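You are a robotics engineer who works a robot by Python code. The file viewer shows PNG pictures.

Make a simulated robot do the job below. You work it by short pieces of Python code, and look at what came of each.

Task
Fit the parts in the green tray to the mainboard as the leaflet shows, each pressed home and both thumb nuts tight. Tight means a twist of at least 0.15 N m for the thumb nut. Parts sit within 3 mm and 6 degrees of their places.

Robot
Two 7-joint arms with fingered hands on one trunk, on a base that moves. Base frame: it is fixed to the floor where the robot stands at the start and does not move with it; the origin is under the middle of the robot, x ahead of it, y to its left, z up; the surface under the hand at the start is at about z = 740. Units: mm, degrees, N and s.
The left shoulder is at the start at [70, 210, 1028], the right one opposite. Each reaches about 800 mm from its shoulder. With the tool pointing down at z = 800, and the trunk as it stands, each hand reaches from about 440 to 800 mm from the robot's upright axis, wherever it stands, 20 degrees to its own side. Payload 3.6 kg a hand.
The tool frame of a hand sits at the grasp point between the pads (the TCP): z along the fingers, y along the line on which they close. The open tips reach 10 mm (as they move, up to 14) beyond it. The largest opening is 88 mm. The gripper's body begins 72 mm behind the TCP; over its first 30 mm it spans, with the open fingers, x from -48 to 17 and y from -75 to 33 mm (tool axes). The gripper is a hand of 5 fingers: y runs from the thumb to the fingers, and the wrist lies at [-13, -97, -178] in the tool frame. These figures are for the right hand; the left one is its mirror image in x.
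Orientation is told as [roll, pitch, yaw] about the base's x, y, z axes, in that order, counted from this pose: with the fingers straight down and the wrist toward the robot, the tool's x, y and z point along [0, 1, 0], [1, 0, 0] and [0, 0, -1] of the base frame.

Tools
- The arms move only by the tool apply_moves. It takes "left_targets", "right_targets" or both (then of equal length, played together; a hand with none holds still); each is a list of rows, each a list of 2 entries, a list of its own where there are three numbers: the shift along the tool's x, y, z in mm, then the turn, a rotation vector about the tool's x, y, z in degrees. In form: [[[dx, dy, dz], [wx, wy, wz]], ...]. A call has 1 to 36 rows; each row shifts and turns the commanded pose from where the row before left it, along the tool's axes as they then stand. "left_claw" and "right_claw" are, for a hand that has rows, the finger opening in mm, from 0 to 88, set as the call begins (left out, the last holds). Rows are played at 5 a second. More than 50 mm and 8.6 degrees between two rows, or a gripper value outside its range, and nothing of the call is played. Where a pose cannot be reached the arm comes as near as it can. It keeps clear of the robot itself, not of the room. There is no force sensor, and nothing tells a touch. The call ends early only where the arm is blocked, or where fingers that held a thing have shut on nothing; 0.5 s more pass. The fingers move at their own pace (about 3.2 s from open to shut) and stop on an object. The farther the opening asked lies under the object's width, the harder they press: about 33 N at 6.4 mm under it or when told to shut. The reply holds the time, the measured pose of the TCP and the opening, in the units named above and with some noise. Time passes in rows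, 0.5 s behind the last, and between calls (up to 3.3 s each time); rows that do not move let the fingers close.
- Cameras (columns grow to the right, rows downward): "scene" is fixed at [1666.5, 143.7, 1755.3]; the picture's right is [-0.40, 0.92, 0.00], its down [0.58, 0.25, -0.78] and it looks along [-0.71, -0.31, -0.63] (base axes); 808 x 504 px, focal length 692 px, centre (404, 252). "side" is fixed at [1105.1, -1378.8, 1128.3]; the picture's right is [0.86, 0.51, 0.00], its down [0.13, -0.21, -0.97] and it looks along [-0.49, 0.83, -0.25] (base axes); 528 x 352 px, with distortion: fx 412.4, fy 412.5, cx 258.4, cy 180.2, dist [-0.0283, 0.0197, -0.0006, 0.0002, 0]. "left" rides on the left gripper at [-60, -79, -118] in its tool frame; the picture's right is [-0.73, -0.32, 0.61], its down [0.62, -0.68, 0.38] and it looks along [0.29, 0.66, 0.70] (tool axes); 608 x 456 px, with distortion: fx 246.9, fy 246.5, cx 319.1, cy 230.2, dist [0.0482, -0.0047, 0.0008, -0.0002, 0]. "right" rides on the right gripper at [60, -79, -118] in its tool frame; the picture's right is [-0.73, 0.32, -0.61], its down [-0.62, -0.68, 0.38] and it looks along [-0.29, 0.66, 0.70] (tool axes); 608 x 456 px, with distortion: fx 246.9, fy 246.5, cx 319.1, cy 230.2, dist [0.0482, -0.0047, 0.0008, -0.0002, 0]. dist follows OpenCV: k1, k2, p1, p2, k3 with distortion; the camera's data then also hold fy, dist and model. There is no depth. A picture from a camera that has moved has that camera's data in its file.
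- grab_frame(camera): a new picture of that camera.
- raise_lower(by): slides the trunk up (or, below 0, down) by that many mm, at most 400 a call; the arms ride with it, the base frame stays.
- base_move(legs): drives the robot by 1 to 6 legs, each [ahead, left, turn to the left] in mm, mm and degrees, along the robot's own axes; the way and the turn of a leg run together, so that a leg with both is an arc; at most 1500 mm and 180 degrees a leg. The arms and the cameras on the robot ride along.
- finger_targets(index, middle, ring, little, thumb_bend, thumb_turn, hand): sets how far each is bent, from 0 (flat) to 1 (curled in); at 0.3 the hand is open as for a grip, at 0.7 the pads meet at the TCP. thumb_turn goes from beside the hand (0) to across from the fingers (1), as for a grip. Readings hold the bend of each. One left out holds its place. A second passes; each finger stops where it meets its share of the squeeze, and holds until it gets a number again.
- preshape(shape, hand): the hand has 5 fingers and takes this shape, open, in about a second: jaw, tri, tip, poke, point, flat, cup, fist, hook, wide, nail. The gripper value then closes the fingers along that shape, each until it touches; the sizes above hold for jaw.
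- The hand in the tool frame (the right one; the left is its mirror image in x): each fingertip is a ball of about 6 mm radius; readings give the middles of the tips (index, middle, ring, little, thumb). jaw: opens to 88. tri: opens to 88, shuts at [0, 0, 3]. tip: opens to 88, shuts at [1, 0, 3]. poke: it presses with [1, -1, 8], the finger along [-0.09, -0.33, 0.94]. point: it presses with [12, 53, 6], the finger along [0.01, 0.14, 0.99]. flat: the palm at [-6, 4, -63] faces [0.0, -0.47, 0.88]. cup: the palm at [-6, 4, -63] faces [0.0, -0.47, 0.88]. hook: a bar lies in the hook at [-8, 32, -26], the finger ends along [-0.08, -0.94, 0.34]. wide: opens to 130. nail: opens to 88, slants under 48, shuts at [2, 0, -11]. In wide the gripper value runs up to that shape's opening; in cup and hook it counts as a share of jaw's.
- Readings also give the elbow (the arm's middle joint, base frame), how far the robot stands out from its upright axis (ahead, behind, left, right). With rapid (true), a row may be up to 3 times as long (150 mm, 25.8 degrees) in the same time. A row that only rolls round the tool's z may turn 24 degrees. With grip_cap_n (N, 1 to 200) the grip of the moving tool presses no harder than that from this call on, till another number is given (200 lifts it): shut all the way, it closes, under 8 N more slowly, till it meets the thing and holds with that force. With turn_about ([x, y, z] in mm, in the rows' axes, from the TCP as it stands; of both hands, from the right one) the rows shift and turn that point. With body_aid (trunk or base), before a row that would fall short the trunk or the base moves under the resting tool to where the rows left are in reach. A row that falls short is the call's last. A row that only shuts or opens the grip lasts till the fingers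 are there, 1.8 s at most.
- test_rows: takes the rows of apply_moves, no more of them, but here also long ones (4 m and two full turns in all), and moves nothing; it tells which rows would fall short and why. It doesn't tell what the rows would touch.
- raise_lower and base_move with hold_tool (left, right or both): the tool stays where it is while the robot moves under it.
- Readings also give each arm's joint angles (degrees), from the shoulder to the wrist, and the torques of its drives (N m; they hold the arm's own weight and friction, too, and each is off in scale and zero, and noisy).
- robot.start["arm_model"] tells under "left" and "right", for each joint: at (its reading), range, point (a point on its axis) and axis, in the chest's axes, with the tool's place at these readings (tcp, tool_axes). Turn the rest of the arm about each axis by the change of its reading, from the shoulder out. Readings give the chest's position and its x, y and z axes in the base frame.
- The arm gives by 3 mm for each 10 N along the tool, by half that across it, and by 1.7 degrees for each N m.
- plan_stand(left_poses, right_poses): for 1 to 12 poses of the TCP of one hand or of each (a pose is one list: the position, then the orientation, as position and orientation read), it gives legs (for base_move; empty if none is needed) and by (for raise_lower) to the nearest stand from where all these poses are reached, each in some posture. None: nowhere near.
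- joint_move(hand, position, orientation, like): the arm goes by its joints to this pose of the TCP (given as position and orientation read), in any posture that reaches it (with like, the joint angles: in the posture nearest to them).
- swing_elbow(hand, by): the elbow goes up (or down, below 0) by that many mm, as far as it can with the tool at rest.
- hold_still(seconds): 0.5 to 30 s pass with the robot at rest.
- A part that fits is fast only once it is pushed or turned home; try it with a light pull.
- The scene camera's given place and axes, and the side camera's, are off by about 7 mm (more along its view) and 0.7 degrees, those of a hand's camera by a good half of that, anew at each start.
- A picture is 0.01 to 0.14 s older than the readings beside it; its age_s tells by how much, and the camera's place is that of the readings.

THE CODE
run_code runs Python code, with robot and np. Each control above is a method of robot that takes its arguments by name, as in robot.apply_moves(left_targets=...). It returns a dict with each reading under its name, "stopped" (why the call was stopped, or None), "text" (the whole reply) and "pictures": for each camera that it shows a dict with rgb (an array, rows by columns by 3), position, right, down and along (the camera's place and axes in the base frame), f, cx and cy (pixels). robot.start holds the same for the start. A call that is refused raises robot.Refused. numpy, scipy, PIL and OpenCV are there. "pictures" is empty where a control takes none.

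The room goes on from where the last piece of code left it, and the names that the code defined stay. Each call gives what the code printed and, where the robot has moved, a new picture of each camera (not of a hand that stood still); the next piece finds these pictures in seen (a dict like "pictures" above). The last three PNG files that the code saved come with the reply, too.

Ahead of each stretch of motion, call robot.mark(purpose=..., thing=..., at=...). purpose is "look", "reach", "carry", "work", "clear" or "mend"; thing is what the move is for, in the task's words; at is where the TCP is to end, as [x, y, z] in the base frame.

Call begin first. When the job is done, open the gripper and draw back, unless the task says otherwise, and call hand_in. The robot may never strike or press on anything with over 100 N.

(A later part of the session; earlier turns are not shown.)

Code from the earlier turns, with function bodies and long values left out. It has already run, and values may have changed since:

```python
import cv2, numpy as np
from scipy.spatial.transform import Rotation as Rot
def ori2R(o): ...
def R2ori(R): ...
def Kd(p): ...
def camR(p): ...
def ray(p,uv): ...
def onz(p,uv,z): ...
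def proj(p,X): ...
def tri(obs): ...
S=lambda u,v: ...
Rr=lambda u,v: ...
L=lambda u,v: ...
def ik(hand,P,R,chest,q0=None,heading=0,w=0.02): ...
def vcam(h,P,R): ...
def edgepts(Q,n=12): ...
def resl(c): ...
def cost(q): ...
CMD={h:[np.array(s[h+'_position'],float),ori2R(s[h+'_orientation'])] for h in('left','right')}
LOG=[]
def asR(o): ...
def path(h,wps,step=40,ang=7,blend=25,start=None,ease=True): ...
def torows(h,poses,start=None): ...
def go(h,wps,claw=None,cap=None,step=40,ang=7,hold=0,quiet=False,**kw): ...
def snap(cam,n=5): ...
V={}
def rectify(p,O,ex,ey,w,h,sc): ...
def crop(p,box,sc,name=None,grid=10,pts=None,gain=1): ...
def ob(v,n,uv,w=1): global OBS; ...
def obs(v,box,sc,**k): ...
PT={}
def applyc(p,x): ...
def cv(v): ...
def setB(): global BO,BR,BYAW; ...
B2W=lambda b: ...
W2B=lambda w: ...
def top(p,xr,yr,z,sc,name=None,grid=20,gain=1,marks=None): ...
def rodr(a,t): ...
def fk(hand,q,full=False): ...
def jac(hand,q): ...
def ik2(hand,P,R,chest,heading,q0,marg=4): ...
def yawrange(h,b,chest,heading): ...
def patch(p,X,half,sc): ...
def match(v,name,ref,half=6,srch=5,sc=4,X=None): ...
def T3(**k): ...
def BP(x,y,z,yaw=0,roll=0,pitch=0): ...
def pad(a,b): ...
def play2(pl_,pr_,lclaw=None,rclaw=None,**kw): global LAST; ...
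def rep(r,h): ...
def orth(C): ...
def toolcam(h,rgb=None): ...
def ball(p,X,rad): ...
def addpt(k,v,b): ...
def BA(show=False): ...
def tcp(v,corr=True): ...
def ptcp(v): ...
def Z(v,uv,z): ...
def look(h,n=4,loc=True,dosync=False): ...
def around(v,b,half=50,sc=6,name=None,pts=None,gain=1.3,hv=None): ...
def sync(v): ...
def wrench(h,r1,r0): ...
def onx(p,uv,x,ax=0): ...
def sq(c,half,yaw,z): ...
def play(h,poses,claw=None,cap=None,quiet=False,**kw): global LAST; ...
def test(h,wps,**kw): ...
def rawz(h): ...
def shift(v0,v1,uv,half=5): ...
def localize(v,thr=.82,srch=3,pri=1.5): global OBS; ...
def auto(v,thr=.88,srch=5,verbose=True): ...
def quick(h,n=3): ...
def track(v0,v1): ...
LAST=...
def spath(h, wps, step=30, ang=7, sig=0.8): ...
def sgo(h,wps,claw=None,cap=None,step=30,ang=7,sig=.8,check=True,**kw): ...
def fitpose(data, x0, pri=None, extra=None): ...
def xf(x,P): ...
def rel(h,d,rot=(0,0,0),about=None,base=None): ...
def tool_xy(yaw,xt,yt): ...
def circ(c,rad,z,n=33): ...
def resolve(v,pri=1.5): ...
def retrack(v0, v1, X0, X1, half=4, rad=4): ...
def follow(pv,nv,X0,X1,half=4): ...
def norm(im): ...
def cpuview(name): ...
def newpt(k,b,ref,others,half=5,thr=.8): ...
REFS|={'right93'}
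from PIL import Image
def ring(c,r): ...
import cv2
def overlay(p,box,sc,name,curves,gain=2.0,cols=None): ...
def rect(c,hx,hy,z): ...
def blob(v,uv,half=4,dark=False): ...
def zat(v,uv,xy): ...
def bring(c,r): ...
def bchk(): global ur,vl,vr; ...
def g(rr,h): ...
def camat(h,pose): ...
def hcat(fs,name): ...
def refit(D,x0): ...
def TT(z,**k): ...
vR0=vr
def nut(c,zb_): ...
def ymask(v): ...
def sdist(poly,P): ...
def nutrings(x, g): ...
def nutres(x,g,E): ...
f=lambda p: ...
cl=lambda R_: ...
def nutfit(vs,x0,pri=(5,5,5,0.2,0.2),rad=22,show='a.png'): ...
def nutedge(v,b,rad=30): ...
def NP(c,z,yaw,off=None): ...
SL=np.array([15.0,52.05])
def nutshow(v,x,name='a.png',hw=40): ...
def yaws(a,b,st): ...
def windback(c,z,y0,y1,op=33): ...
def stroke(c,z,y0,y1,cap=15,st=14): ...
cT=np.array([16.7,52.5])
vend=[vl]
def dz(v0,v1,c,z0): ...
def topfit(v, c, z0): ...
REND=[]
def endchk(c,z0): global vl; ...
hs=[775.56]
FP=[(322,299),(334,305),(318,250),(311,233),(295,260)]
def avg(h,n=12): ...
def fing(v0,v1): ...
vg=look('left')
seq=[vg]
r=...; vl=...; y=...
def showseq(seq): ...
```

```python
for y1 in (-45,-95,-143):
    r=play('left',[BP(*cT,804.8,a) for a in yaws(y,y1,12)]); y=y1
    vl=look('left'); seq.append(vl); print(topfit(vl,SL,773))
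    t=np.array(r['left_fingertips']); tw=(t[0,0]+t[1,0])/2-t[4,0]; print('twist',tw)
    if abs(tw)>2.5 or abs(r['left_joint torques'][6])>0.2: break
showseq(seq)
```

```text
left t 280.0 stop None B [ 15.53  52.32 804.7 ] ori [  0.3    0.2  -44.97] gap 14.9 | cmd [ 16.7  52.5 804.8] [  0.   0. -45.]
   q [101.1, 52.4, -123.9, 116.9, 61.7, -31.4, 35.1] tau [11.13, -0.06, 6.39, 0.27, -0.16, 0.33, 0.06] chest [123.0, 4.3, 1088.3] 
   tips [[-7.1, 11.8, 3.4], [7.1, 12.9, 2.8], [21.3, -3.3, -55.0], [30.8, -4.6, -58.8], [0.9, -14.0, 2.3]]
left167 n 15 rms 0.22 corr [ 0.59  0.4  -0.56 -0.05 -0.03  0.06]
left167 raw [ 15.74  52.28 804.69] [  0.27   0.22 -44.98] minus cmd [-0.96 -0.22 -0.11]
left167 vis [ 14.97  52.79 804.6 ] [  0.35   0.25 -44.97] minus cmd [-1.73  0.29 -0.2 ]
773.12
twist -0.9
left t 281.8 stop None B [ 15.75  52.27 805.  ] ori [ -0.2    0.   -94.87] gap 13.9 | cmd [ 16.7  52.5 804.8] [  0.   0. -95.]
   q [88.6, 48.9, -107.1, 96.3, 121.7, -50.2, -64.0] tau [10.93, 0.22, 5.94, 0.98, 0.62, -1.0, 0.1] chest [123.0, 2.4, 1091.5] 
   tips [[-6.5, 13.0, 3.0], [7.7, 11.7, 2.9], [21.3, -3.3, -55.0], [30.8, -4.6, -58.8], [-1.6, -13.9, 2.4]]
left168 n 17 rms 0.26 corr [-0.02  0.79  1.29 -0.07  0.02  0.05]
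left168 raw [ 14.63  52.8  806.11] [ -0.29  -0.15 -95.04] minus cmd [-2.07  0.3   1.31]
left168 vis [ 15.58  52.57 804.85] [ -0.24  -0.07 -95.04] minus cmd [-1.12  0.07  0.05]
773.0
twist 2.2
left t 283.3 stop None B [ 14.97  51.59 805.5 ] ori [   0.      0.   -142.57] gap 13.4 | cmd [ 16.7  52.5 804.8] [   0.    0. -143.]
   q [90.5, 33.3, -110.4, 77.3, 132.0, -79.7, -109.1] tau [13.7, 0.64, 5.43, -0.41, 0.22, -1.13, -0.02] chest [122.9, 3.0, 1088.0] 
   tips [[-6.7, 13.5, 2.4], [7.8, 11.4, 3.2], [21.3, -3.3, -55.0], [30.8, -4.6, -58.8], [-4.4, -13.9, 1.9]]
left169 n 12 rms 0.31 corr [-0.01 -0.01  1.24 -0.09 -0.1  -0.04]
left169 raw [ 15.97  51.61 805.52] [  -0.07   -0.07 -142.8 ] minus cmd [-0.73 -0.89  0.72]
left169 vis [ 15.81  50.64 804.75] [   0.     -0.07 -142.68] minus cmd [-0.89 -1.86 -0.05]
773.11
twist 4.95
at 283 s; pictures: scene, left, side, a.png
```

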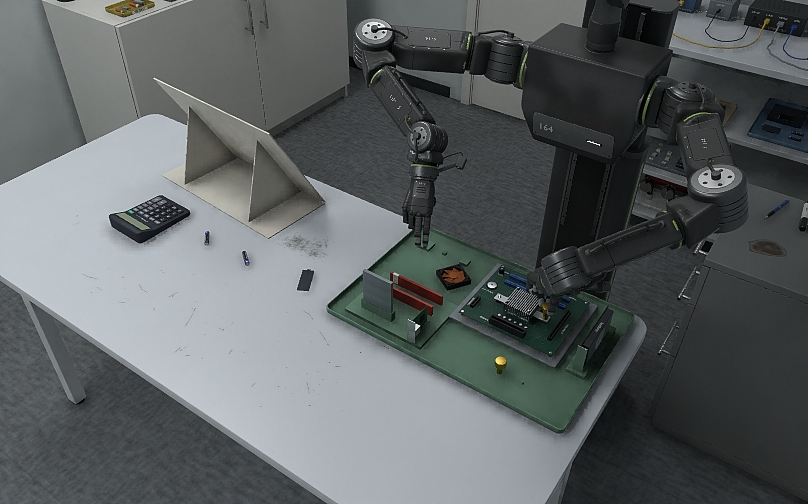

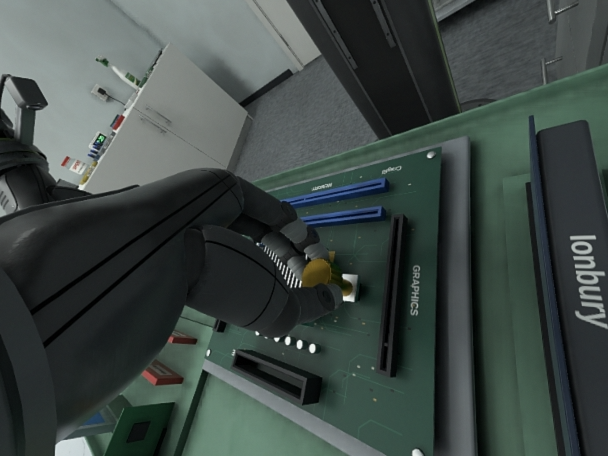

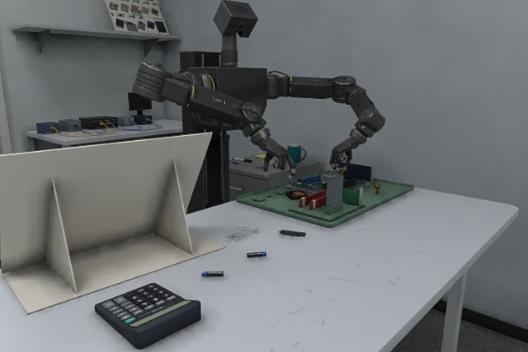

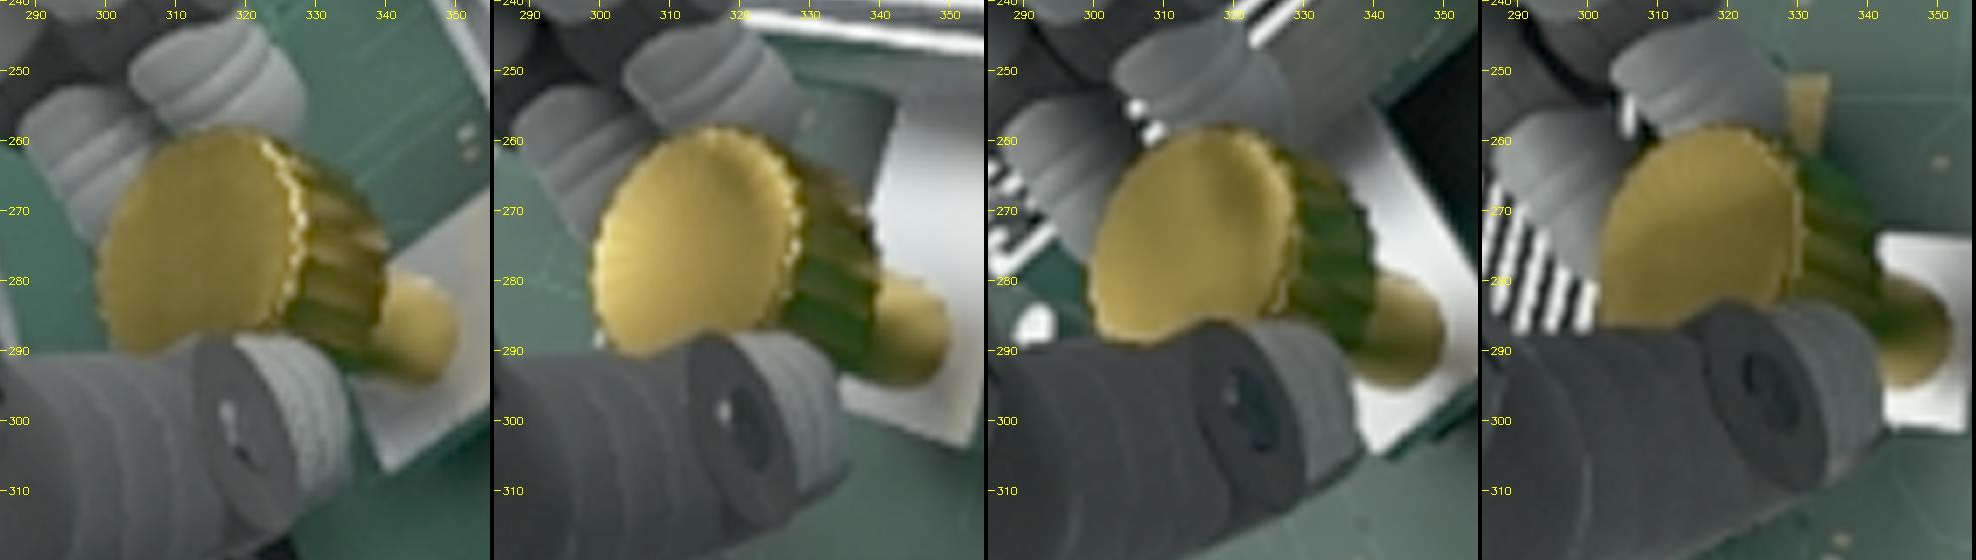

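```python
ends=[rr for h,rr,cm in LOG if h=='left' and abs(rr['left_orientation'][2]-r['left_orientation'][2])<1.5 and rr['t']>205]
for e in ends: print(e['t'],e['left_finger_gap'],e['left_joint torques'])
for e in ends[:-1]: wrench('left',r,e)
m=robot.start['arm_model']['left']; print(m.keys() if isinstance(m,dict) else m)
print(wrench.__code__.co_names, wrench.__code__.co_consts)
```

```text
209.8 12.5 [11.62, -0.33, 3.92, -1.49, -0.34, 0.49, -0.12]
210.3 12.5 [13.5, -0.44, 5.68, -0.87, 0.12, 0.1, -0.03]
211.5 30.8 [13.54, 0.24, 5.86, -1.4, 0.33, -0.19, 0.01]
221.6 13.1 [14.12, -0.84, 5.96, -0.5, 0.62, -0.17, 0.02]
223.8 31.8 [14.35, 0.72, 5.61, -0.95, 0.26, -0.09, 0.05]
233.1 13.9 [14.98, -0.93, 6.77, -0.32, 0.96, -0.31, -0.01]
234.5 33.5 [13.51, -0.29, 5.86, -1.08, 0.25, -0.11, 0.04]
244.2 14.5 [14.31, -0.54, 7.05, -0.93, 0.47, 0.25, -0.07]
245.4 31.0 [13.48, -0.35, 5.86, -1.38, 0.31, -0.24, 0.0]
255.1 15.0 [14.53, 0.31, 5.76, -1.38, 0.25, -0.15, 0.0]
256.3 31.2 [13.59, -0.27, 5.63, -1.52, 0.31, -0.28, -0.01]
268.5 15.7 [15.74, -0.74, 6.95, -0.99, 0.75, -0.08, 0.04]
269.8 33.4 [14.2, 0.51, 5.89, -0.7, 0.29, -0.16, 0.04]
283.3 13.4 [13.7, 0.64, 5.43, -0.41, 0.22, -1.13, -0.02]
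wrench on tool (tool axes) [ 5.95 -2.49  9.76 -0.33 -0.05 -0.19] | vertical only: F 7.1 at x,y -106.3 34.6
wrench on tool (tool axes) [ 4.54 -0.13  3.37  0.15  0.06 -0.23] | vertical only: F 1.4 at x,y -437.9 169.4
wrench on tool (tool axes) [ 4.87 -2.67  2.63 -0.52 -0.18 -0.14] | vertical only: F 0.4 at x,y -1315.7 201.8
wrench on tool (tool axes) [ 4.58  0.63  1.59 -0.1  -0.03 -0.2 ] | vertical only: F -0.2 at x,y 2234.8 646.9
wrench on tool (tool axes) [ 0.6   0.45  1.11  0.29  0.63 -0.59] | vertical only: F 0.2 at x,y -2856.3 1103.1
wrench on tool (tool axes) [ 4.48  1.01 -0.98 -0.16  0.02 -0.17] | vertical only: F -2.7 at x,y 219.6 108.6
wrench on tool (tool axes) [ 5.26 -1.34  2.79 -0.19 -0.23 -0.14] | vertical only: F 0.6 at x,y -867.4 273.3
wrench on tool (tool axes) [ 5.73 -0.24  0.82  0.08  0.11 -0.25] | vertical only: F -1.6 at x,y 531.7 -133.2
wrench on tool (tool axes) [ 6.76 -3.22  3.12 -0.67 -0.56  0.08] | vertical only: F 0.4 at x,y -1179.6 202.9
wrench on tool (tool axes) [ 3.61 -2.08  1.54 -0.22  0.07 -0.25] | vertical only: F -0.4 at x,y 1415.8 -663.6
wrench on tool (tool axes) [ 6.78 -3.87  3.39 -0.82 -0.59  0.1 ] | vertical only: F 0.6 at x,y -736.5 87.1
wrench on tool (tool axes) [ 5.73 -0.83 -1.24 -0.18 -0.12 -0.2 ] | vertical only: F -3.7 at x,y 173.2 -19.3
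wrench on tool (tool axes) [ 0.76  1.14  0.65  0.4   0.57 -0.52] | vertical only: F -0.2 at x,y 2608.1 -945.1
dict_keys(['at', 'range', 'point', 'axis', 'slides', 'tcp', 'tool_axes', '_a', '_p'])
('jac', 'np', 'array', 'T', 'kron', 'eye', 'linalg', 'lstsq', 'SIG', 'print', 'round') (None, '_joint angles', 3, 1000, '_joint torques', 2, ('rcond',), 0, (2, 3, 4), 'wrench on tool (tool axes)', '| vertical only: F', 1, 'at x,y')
at 283 s; pictures: none, as the robot has not moved
```

```python
r=windback(cT,804.8,-143,-60,op=34); ropen=r
r=play('left',[BP(*cT,804.8,-60)]*6,claw=4,cap=32)
vg=look('left'); rg=r; seq=[vg]; y=-60
for y1 in (-75,-90,-105):
    r=play('left',[BP(*cT,804.8,a) for a in yaws(y,y1,7)]); y=y1
    vl=look('left'); seq.append(vl); print(topfit(vl,SL,773))
    t=np.array(r['left_fingertips']); tw=(t[0,0]+t[1,0])/2-t[4,0]; print('twist',tw)
    if abs(tw)>7: break
showseq(seq)
```

```text
left t 286.7 stop None B [ 15.11  51.92 805.4 ] ori [  0.     0.3  -60.17] gap 34.1 | cmd [ 16.7  52.5 804.8] [  0.   0. -60.]
   q [107.4, 48.4, -132.6, 111.2, 92.8, -22.0, -3.2] tau [11.71, -1.3, 5.85, -0.52, -0.09, 0.46, 0.01] chest [122.0, 2.9, 1089.7] 
   tips [[-6.8, 23.5, 3.1], [7.4, 23.4, 2.8], [21.2, -5.4, -46.2], [30.5, -7.3, -52.8], [-0.8, -23.8, 3.1]]
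left t 289.6 stop None B [ 14.11  51.81 805.4 ] ori [  0.     0.3  -60.27] gap 8.9 | cmd [ 16.7  52.5 804.8] [  0.   0. -60.]
   q [107.4, 48.5, -132.5, 111.3, 92.9, -22.0, -3.4] tau [12.71, -0.81, 6.19, -2.59, -0.53, 0.83, -0.05] chest [121.7, 3.9, 1088.9] 
   tips [[-8.9, 9.3, 3.9], [8.0, 13.0, 3.3], [20.8, -4.8, -54.9], [31.8, -3.6, -59.1], [1.4, -14.7, 2.1]]
left170 n 15 rms 0.19 corr [-0.78  0.14 -0.25 -0.09  0.03 -0.01]
left170 raw [ 13.17  51.62 805.04] [  0.06   0.31 -60.33] minus cmd [-3.53 -0.88  0.24]
left170 vis [ 13.64  52.13 805.53] [  0.07   0.39 -60.28] minus cmd [-3.06 -0.37  0.73]
left t 291.0 stop None B [ 17.37  53.75 806.7 ] ori [  0.2   -0.2  -74.67] gap 7.6 | cmd [ 16.7  52.5 804.8] [  0.   0. -75.]
   q [97.5, 51.2, -119.0, 105.0, 112.0, -33.3, -37.5] tau [9.59, -1.52, 5.74, 2.75, 0.87, -0.45, 0.21] chest [122.9, 3.6, 1087.8] 
   tips [[-9.8, 12.0, 4.1], [7.5, 10.3, 2.6], [20.8, -4.8, -54.9], [31.8, -3.6, -59.1], [-4.8, -13.5, 2.2]]
left171 n 18 rms 0.23 corr [ 0.04 -0.09  0.16 -0.04  0.04  0.03]
left171 raw [ 17.17  53.69 806.06] [  0.17  -0.28 -74.78] minus cmd [0.47 1.19 1.26]
left171 vis [ 17.13  53.63 805.88] [  0.18  -0.21 -74.79] minus cmd [0.43 1.13 1.08]
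772.88
twist 3.6499999999999995
left t 292.5 stop None B [ 18.32  52.21 804.9 ] ori [  0.1   -0.1  -89.67] gap 9.0 | cmd [ 16.7  52.5 804.8] [  0.   0. -90.]
   q [91.9, 49.5, -111.2, 98.4, 121.1, -45.1, -58.6] tau [9.48, -1.17, 5.03, 2.47, 0.86, -1.39, 0.08] chest [122.7, 3.3, 1088.0] 
   tips [[-6.9, 13.7, 3.8], [8.0, 9.5, 1.8], [20.8, -4.8, -54.9], [31.8, -3.6, -59.1], [-4.7, -12.9, 1.8]]
left172 n 16 rms 0.24 corr [-0.6  -0.42  0.08 -0.    0.03  0.11]
left172 raw [ 18.55  53.54 805.11] [  0.15  -0.04 -89.5 ] minus cmd [1.85 1.04 0.31]
left172 vis [ 18.75  53.02 805.56] [  0.2    0.01 -89.58] minus cmd [2.05 0.52 0.76]
772.75
twist 5.25
left t 294.2 stop stopped in row 4 (left hand): the held thing left the tool; the commanded pose is now the measured one B [ 17.27  43.9  809.1 ] ori [   0.2     0.   -105.07] gap 2.0 | cmd [ 17.27  43.9  809.1 ] [   0.2    -0.   -105.07]
   q [89.7, 45.1, -107.7, 91.9, 126.8, -56.3, -74.9] tau [10.8, 5.67, 2.92, -2.69, -1.2, -1.93, 0.09] chest [122.2, 0.4, 1086.1] 
   tips [[-7.7, 8.1, 3.8], [7.3, 7.5, 3.4], [21.7, -6.3, -46.0], [30.3, -6.4, -51.7], [1.3, -1.7, 0.8]]
Traceback (most recent call last):
  File "code155", line 5, in <module>
    r=play('left',[BP(*cT,804.8,a) for a in yaws(y,y1,7)]); y=y1
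  File "code42", line 10, in play
    CMD[h]=[np.array(r[h+'_position'],float),ori2R(r[h+'_orientation'])];rep(r,h);raise RuntimeError(r['stopped'])
                                                                                  ^^^^^^^^^^^^^^^^^^^^^^^^^^^^^^^^
RuntimeError: stopped in row 4 (left hand): the held thing left the tool; the commanded pose is now the measured one
at 294 s; pictures: scene, left, side
```

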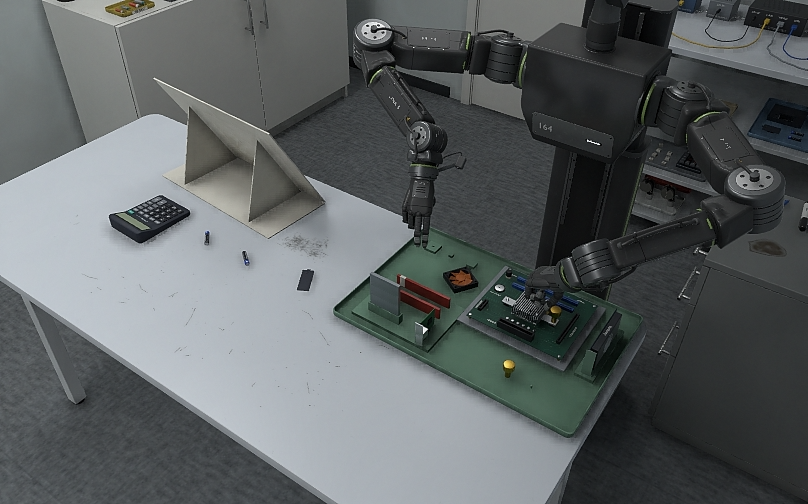

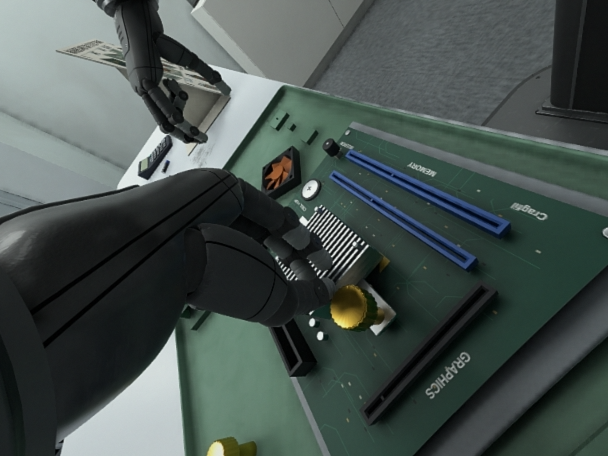

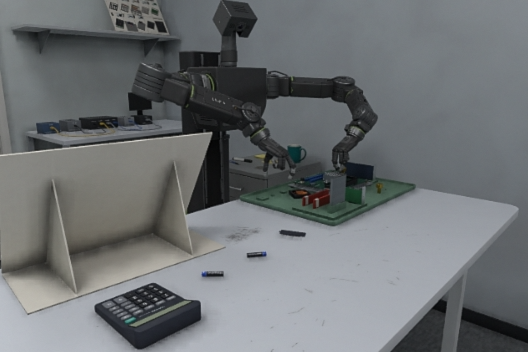

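```python
vl=quick('left'); vr=quick('right')
Image.fromarray(V[vl]['rgb']).resize((1216,912),Image.LANCZOS).save('l.png')
Image.fromarray(V[vr]['rgb']).resize((1216,912),Image.LANCZOS).save('r.png')
s=robot.grab_frame(camera='scene')['pictures']['scene']
Image.fromarray(s['rgb'][200:470,310:700]).resize((1560,1080),Image.LANCZOS).save('s.png')
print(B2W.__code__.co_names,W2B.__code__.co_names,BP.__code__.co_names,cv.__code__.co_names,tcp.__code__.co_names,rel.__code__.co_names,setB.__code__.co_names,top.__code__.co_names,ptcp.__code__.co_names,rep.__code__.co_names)
```

```text
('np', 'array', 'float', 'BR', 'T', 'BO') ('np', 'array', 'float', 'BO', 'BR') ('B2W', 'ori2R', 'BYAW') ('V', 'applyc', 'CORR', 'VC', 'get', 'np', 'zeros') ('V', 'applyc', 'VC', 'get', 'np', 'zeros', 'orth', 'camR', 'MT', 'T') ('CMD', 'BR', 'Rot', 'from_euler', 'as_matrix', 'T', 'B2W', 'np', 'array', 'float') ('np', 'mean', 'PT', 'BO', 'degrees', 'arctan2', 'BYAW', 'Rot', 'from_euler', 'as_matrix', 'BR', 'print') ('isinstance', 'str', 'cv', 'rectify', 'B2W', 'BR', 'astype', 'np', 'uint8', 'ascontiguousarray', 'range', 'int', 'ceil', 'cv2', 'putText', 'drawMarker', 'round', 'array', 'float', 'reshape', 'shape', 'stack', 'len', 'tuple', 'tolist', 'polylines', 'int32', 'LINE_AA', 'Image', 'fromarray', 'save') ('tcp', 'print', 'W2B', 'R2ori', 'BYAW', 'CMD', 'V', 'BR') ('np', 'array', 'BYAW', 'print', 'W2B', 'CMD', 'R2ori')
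at 295 s; pictures: l.png, r.png, s.png
```

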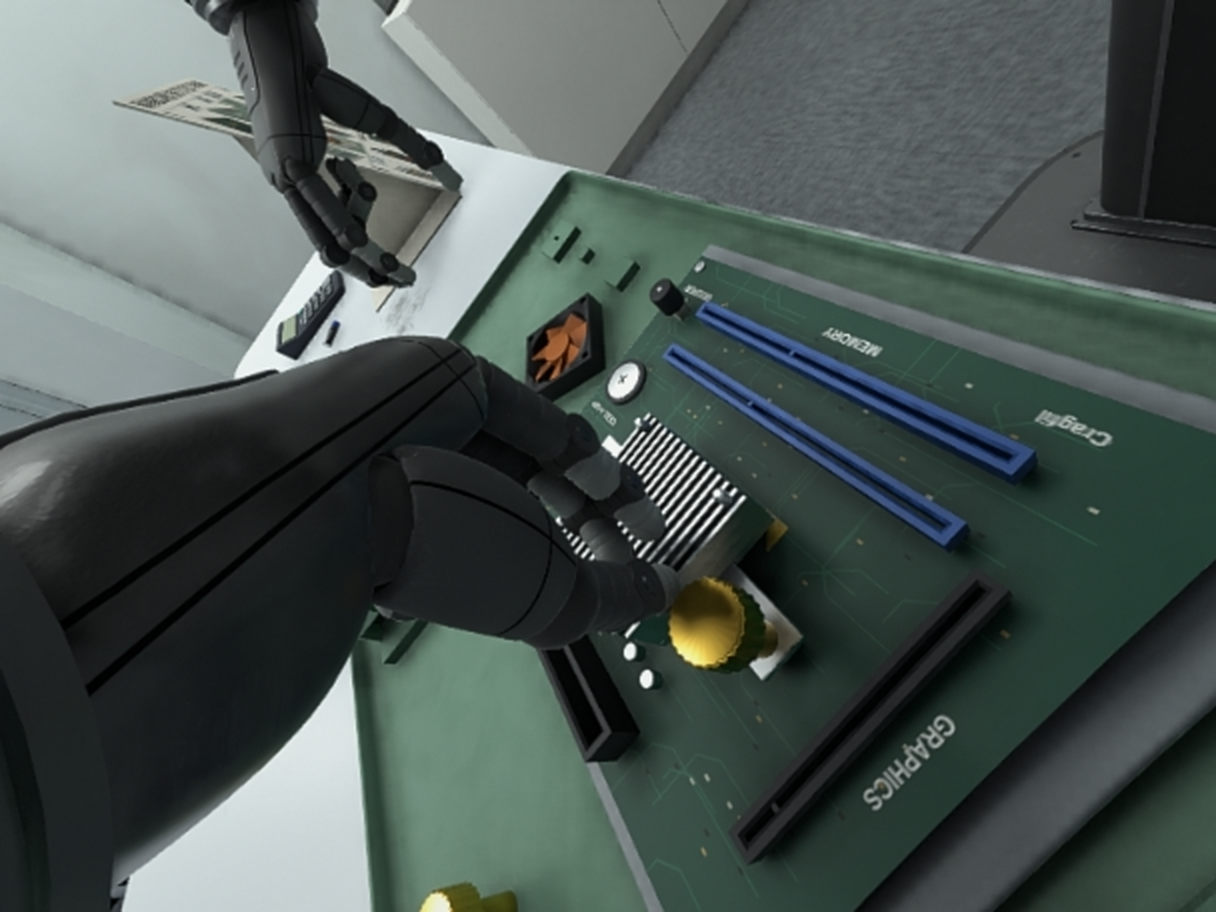

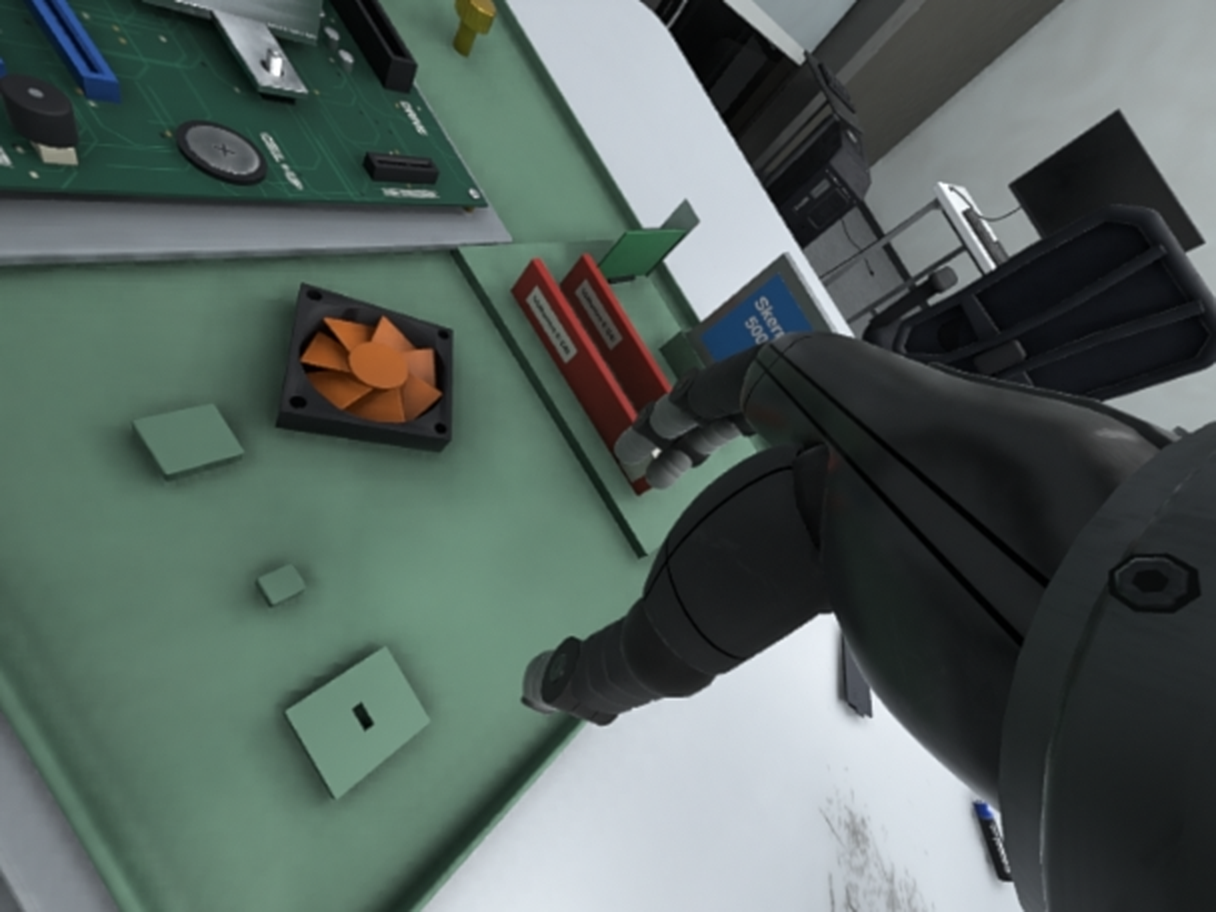

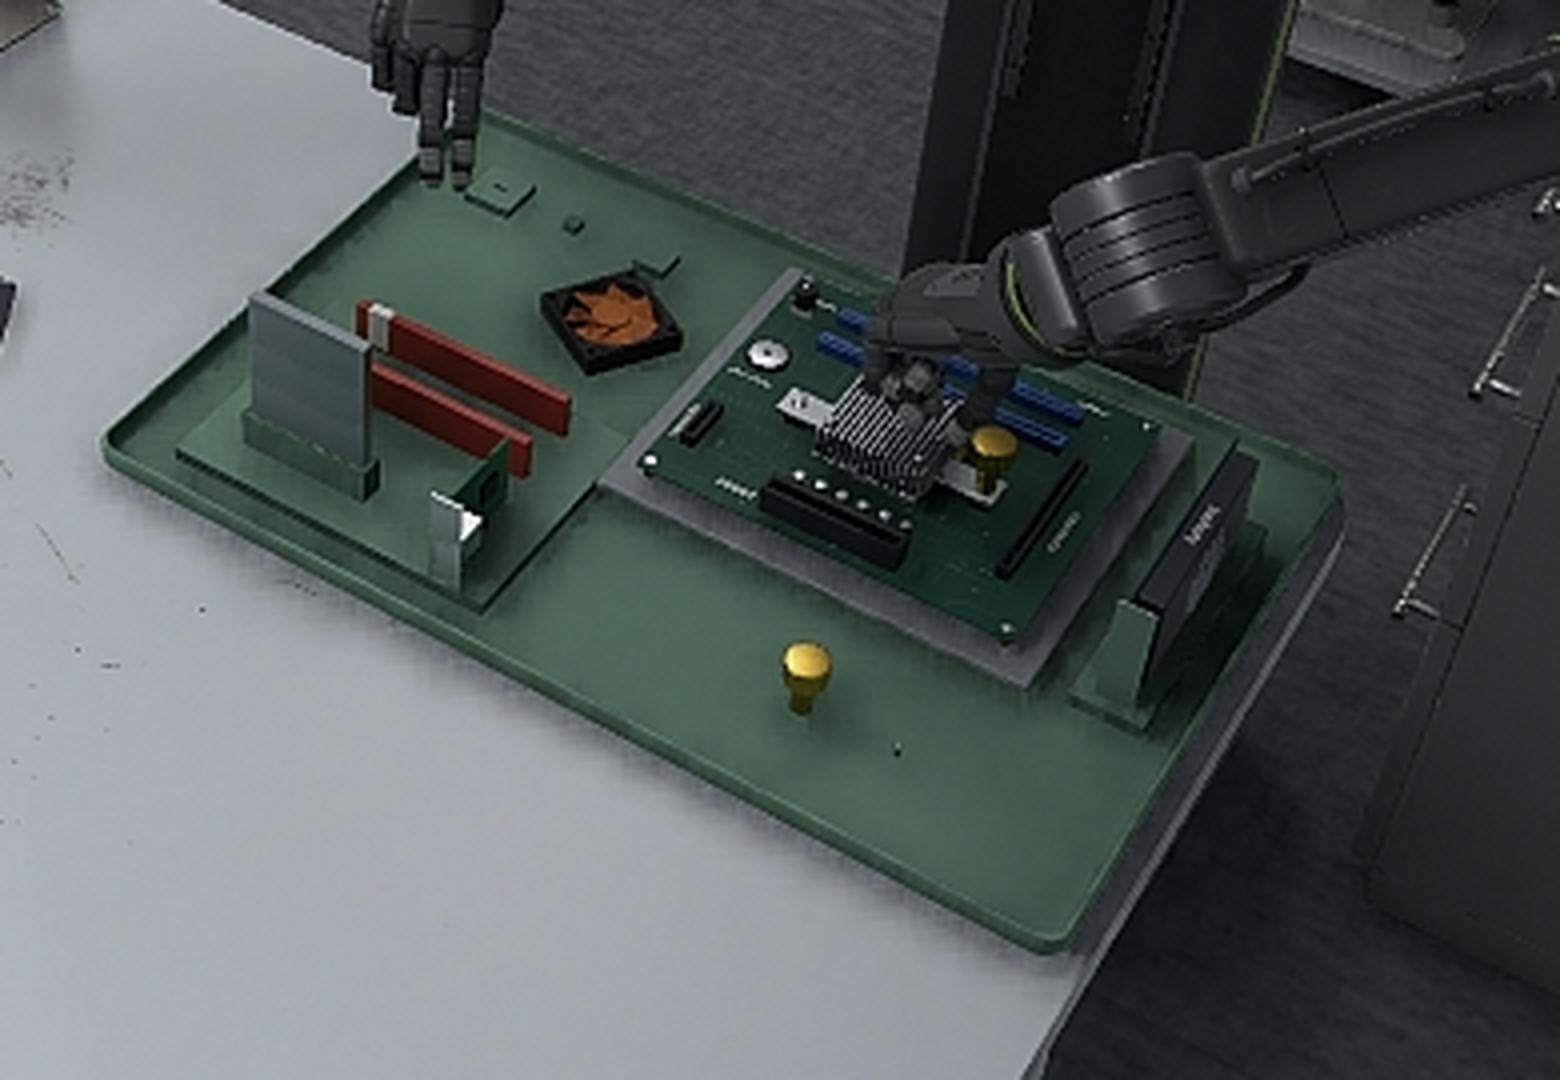

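```python
print([shift(vR0,vr,uv,7) for uv in [(494,410),(430,352),(510,92),(420,405)]])
c_old=cv(vR0)
obs=[('fan0',blob(vr,(222,168),3,True)),('fan1',blob(vr,(220,214),3,True)),('fan2',blob(vr,(149,201),3,True)),('fan3',blob(vr,(157,147),3,True)),('scFR',blob(vr,(237,97),3)),('pA',(142.7,356.3)),('pB',(167.3,398.5))]
A=np.array([W2B(PT[n]) for n,_ in obs]); Bn=np.array([W2B(onz(c_old,uv,PT[n][2])) for n,uv in obs])
print((Bn-A).round(1))
def rigid2(A,Bn):
    a,b=A[:,:2]-A[:,:2].mean(0),Bn[:,:2]-Bn[:,:2].mean(0)
    th=np.arctan2((a[:,0]*b[:,1]-a[:,1]*b[:,0]).sum(),(a*b).sum()); R2=np.array([[np.cos(th),-np.sin(th)],[np.sin(th),np.cos(th)]])
    return th,Bn[:,:2].mean(0)-R2@A[:,:2].mean(0)
th,tt=rigid2(A,Bn); print(np.degrees(th),tt)
print(BO,BYAW,BR, V[vl]['rd'])
```

```text
[(np.float64(0.1), np.float64(-0.2), 0.99), (np.float64(0.2), np.float64(-0.1), 0.99), (np.float64(-0.2), np.float64(0.2), 1.0), (np.float64(0.3), np.float64(-0.2), 0.99)]
[[-1.8 22.1  0. ]
 [-1.9 22.2  0. ]
 [-1.9 22.3  0. ]
 [-1.8 22.3  0. ]
 [-2.1 23.5  0. ]
 [-2.1 21.5  0. ]
 [-1.7 22.6  0. ]]
0.17124484041570787 [-2.48 22.41]
[594.06 -12.4    0.  ] -12.32737075683255 [[ 0.98  0.21  0.  ]
 [-0.21  0.98 -0.  ]
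 [-0.    0.    1.  ]] [{'stopped': None, 'text': 'taken', 'taken': ''}, {'stopped': None, 'text': 'taken', 'taken': ''}, {'stopped': None, 'text': 'taken', 'taken': ''}]
at 295 s; pictures: none, as the robot has not moved
```

```python
BO_start=BO.copy(); BYAW_start=BYAW
def retray(th,tt,excl):
    global BO,BYAW,BR
    nBO=B2W(np.array([tt[0],tt[1],0.])); Rz=Rot.from_euler('z',th).as_matrix()
    f=lambda X: Rz@(np.array(X,float)-BO)+nBO
    for k in PT:
        if not k.startswith('lf'): PT[k]=f(PT[k])
    done=set()
    for v in V:
        if v in excl or id(V[v]) in done: continue
        q=dict(V[v]); q['position']=f(q['position'])
        for k in ['right','down','along']: q[k]=Rz@np.array(q[k],float)
        V[v]=q
    BO=nBO; BYAW=BYAW+np.degrees(th); BR=Rz@BR
retray(np.radians(0.1),(-2.2,22.4),[vl,vr])
localize(vl,srch=7); ptcp(vl); localize(vr,srch=7); ptcp(vr)
print(topfit(vl,SL,773))
nutshow(vl,[*SL,773],hw=60)
```

```text
left173 n 17 rms 0.23 corr [-0.36  0.48 -0.58 -0.03  0.03 -0.01]
left173 raw [ 18.54  22.18 809.31] [   0.24    0.04 -105.11] minus cmd [-0.97  0.72  0.21]
left173 vis [ 19.08  22.75 809.67] [   0.23    0.08 -105.09] minus cmd [-0.43  1.29  0.57]
right174 n 13 rms 0.42 corr [-0.53 -0.13  2.14 -0.03  0.    0.01]
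right174 raw [ -13.51 -285.22  832.02] [ 0.41 -0.32 25.02] minus cmd [-0.21 -0.85  2.02]
right174 vis [ -12.27 -284.86  830.24] [ 0.41 -0.31 24.99] minus cmd [ 1.02 -0.49  0.24]
772.86
at 295 s; pictures: a.png
```

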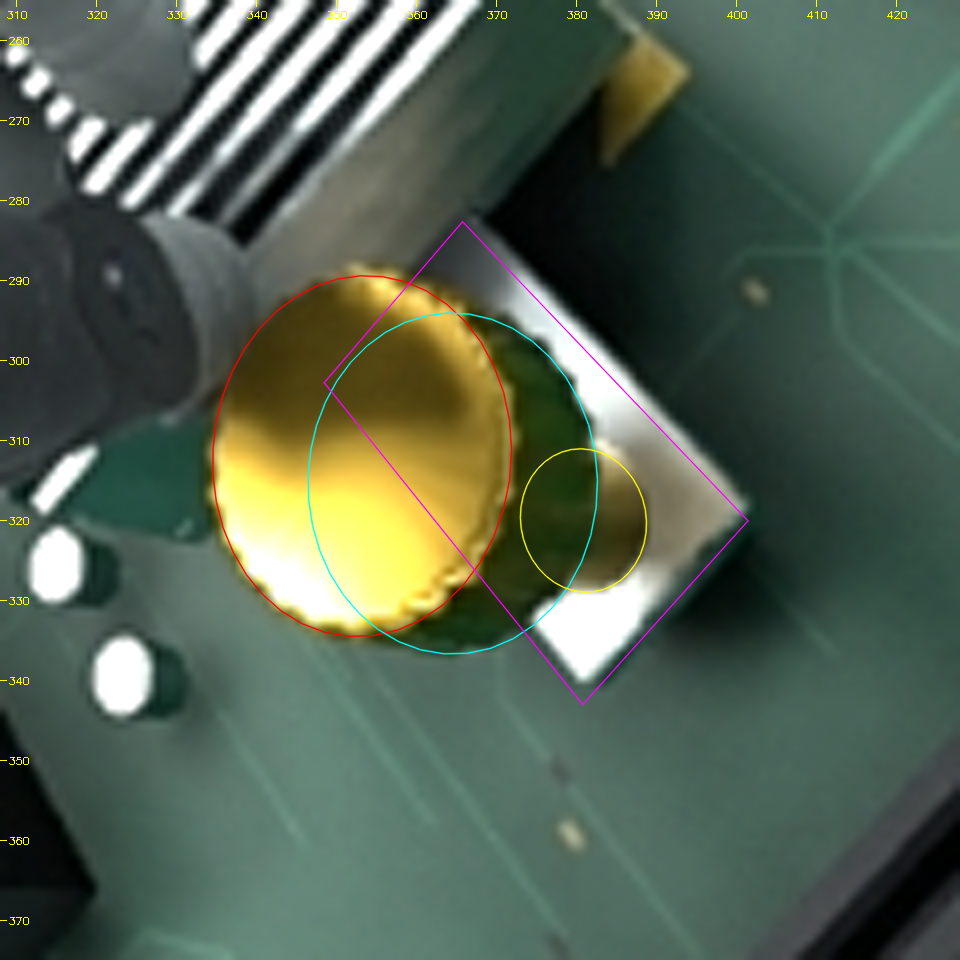

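```python
REFS.add(vl); REFS.add(vr)
def chain(h,q):
    m=robot.start['arm_model'][h]
    P=np.array(m['point'],float); A=np.array(m['axis'],float); at=np.array(m['at'],float)
    R=np.eye(3); t=np.zeros(3); out=[]
    for i in range(7):
        a=R@A[i]; p=R@P[i]+t
        Ri=Rot.from_rotvec(a/np.linalg.norm(a)*np.radians(q[i]-at[i])).as_matrix()
        R=Ri@R; t=Ri@(t-p)+p; out.append((a,p,R.copy()))
    return out,R@np.array(m['tcp'])+t,R@np.array(m['tool_axes']).T
o,tp,tR=chain('left',LAST['left_joint angles'])
print(tR.round(2)); 
for i in (4,5,6): print(i,tR.T@o[i][0], tR.T@(o[i][1]-tp), 'lever',tR.T@np.cross(o[i][0],tp-o[i][1]))
def greg(h,q):
    o,_,_=chain(h,q); g=np.array([0,0,1.]); Y=np.zeros((7,28+7))
    for j in range(7):
        a,p,_=o[j]; u=np.cross(g,a)
        for i in range(j,7):
            Y[j,4*i]=u@(o[i][1]-p)/1000; Y[j,4*i+1:4*i+4]=u@o[i][2]
        Y[j,28+j]=1
    return Y
free=[]
for h,rr,cm in LOG:
    z=rr['left_position'][2]
    if (h=='right' and rr['t']>130 and rr['t']%1<0.3) or (h=='left' and ((rr['t']<200 and z>768) or (rr['t']>200 and rr['left_finger_gap']>28))): free.append(rr)
print(len(free))
sg=np.array([.5,.5,.25,.25,.06,.06,.02])
Y=np.vstack([greg('left',rr['left_joint angles'])/sg[:,None] for rr in free]); T_=np.concatenate([np.array(rr['left_joint torques'])/sg for rr in free])
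GP=np.linalg.lstsq(np.vstack([Y,0.01*np.eye(35)]),np.r_[T_,np.zeros(35)],rcond=None)[0]
res=((Y@GP-T_).reshape(-1,7)*sg); sg2=res.std(0); print(sg2.round(3))
def wr(rr,h='left',pm=0.12,pt=None):
    q=rr[h+'_joint angles']; o,tp,tR=chain(h,q); d=np.array(rr[h+'_joint torques'])-greg(h,q)@GP
    if pt is not None: tp=tp+tR@pt
    J=np.array([np.r_[tR.T@np.cross(a,tp-p)/1000,tR.T@a] for a,p,_ in o])
    Aa=np.vstack([-J/sg2[:,None],np.diag([1/30,1/30,1/30,1/pm,1/pm,1/3])]); b=np.r_[d/sg2,np.zeros(6)]
    x=np.linalg.lstsq(Aa,b,rcond=None)[0]; sd=np.sqrt(np.diag(np.linalg.inv(Aa.T@Aa)))
    return x.round(2),round(float(sd[5]),3),round(float(d[6]),2)
for h,rr,cm in LOG:
    if h=='left' and rr['t']>240 and rr['left_finger_gap']<20: print(rr['t'],round(rr['left_orientation'][2]-BYAW),wr(rr))
```

```text
[[ 0.97 -0.25  0.01]
 [-0.25 -0.97 -0.  ]
 [ 0.01  0.   -1.  ]]
4 [-0.8  -0.51 -0.31] [-146.63 -197.37 -239.7 ] lever [-59.79 146.68 -84.21]
5 [-0.26  0.77 -0.58] [  12.46  -96.99 -177.78] lever [193.43  53.54 -15.66]
6 [-0.  -0.6 -0.8] [  12.52  -63.78 -133.81] lever [-29.59  10.01  -7.54]
47
[0.36 0.36 0.13 0.22 0.04 0.05 0.02]
240.1 80 (array([-1.17,  0.74,  0.49,  0.  ,  0.03,  0.02]), 0.058, -0.0)
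244.2 -143 (array([-2.76, -0.24,  0.91, -0.08,  0.04, -0.06]), 0.057, -0.09)
251.1 80 (array([ 0.05, -0.18,  0.12,  0.01,  0.02, -0.01]), 0.058, 0.01)
255.1 -143 (array([ 0.1 ,  0.7 ,  0.02,  0.06, -0.02,  0.  ]), 0.057, -0.02)
261.6 80 (array([-0.21, -1.17,  1.33,  0.  , -0.  , -0.01]), 0.059, 0.01)
263.3 25 (array([-1.51, -1.14,  2.11,  0.01,  0.01, -0.08]), 0.062, -0.08)
265.1 -30 (array([-4.51, -4.02,  1.13, -0.03,  0.16, -0.14]), 0.062, -0.11)
266.8 -85 (array([-3.42, -2.21, -0.  ,  0.05,  0.14, -0.12]), 0.068, -0.1)
268.5 -143 (array([-1.47, -0.52,  2.8 ,  0.02,  0.05,  0.01]), 0.057, 0.02)
275.2 80 (array([-0.53, -0.65,  0.23,  0.04,  0.03,  0.02]), 0.059, 0.03)
276.8 40 (array([ 1.07, -0.09, -2.28, -0.09,  0.04, -0.06]), 0.061, -0.01)
278.4 0 (array([-1.11,  0.05,  1.14,  0.01,  0.06, -0.07]), 0.064, -0.05)
280.0 -45 (array([ 0.47,  2.45,  2.17,  0.07, -0.08,  0.1 ]), 0.067, 0.04)
281.8 -95 (array([ 5.3 ,  1.46,  2.09, -0.07,  0.1 , -0.17]), 0.067, 0.08)
283.3 -143 (array([ 3.59, -0.65,  1.68, -0.03,  0.06, -0.25]), 0.058, -0.04)
289.6 -60 (array([-4.12, -1.87, -1.85,  0.06, -0.09,  0.12]), 0.076, -0.07)
291.0 -75 (array([ 7.54,  0.11,  0.86, -0.03, -0.05, -0.01]), 0.07, 0.19)
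292.5 -90 (array([ 8.19,  0.16,  0.5 , -0.11,  0.07, -0.28]), 0.068, 0.06)
294.2 -105 (array([ 6.77, 12.67, -0.92,  0.03,  0.06, -0.04]), 0.066, 0.07)
at 295 s; pictures: none, as the robot has not moved
```

```python
from scipy.ndimage import map_coordinates as mc
def unwrap(v,c,z0):
    g=V[v]['rgb'].astype(float); cc=cv(v)
    A=np.radians(np.arange(0,360,0.25)); rows=[]
    for rr_,hh in [(x,33) for x in np.arange(8,11,0.1)]+[(11,hh) for hh in np.arange(33,24,-0.15)]:
        X=(np.c_[c[0]+rr_*np.cos(A),c[1]+rr_*np.sin(A),np.full(len(A),z0+hh)])@BR.T+BO
        q=proj(cc,X); rows.append(np.stack([mc(g[...,k],[q[:,1],q[:,0]],order=3 if k==0 else 1) for k in range(3)],-1))
    return np.array(rows)
ims=[]
for v in ['left166','left167','left168','left169','left170','left171','left172','left173']:
    u=np.clip((unwrap(v,SL,773)/255).clip(0,1)**0.6*255,0,255).astype(np.uint8); u=np.ascontiguousarray(u)
    for a in range(0,360,15): cv2.line(u,(a*4,0),(a*4,6),(255,0,0),1)
    cv2.putText(u,v,(1330,50),0,0.6,(255,0,0),1); ims.append(u)
Image.fromarray(np.vstack(ims)).save('a.png')
```

```text
at 295 s; pictures: a.png
```

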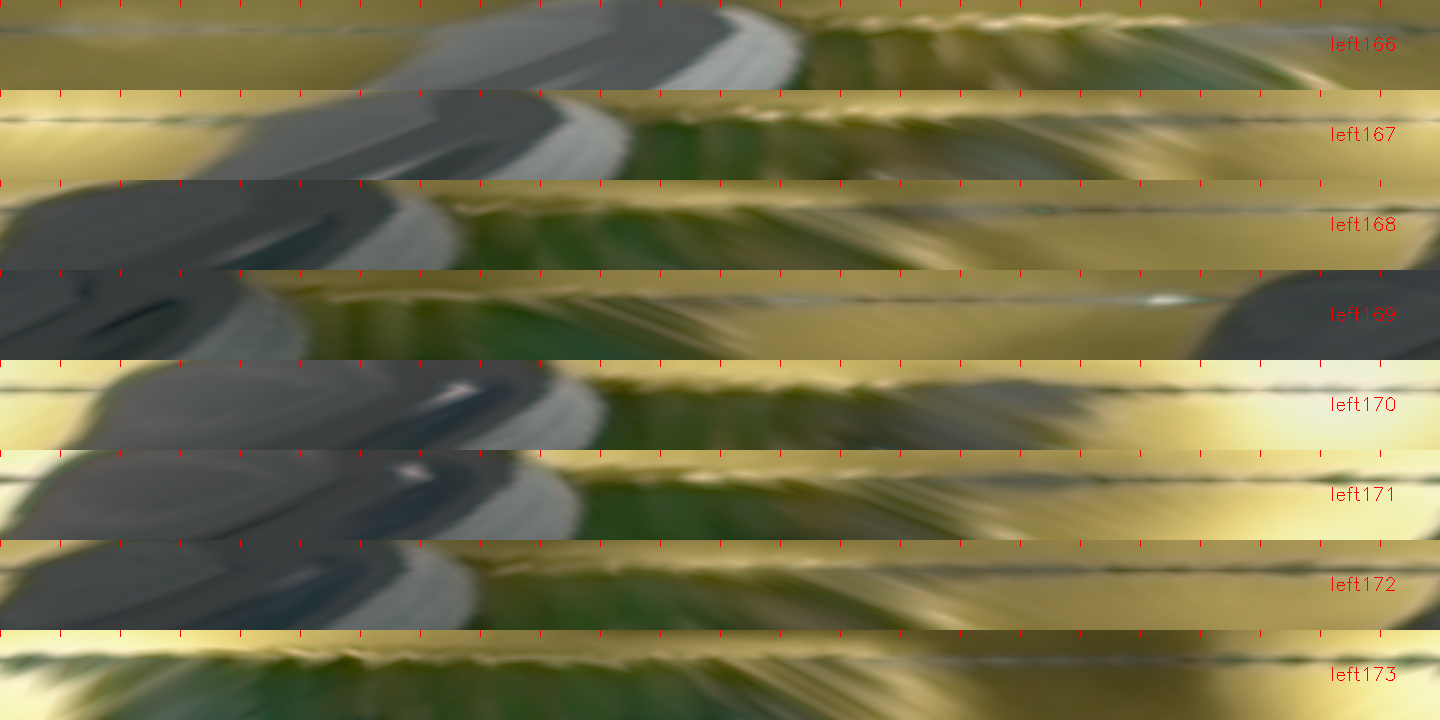

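```python
sync(vl)
robot.mark(purpose='mend',thing='thumb nut',at=B2W(np.array([15,52,805])).tolist())
r=play('left',[rel('left',(0.5,-2.5,1)),rel('left',(1,-4,7)),rel('left',(1,-3,16),(0,0,3))],quiet=True)
r=sgo('left',[BP(17,45,826,-75),BP(16.5,52.3,822,-55)],claw=35,cap=20,ang=7)
vl=look('left')
d=SL-W2B(tcp(vl)[0])[:2]; print(d)
if np.linalg.norm(d)<3 and r['left_finger_gap']>31:
    cT=W2B(CMD['left'][0])[:2]+d
    r=play('left',[BP(*cT,z,-55) for z in (817,810,804.6)])
    vl=look('left'); vo=vl
nutshow(vl,[*SL,773])
```

```text
left t 298.9 stop None B [ 15.98  55.18 820.3 ] ori [ -0.1    0.   -54.87] gap 30.7 | cmd [ 16.5  52.3 822. ] [  0.   0. -55.]
   q [103.5, 57.2, -123.9, 114.0, 86.7, -29.5, 1.3] tau [10.98, -0.51, 6.26, -0.27, -0.16, 0.51, 0.06] chest [121.6, 3.3, 1089.9] 
   tips [[-6.4, 23.4, 3.3], [7.0, 23.2, 3.8], [21.7, -6.3, -46.0], [30.3, -6.4, -51.7], [-0.4, -23.8, 2.8]]
left175 n 16 rms 0.21 corr [ 0.73  0.71  0.84 -0.09 -0.01 -0.01]
left175 raw [ 15.92  55.22 821.24] [ -0.09  -0.02 -55.01] minus cmd [-0.58  2.92 -0.76]
left175 vis [ 15.96  55.7  819.88] [ -0.06   0.04 -54.94] minus cmd [-0.54  3.4  -2.12]
[-0.96 -3.65]
at 299 s; pictures: scene, left, side, a.png
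```

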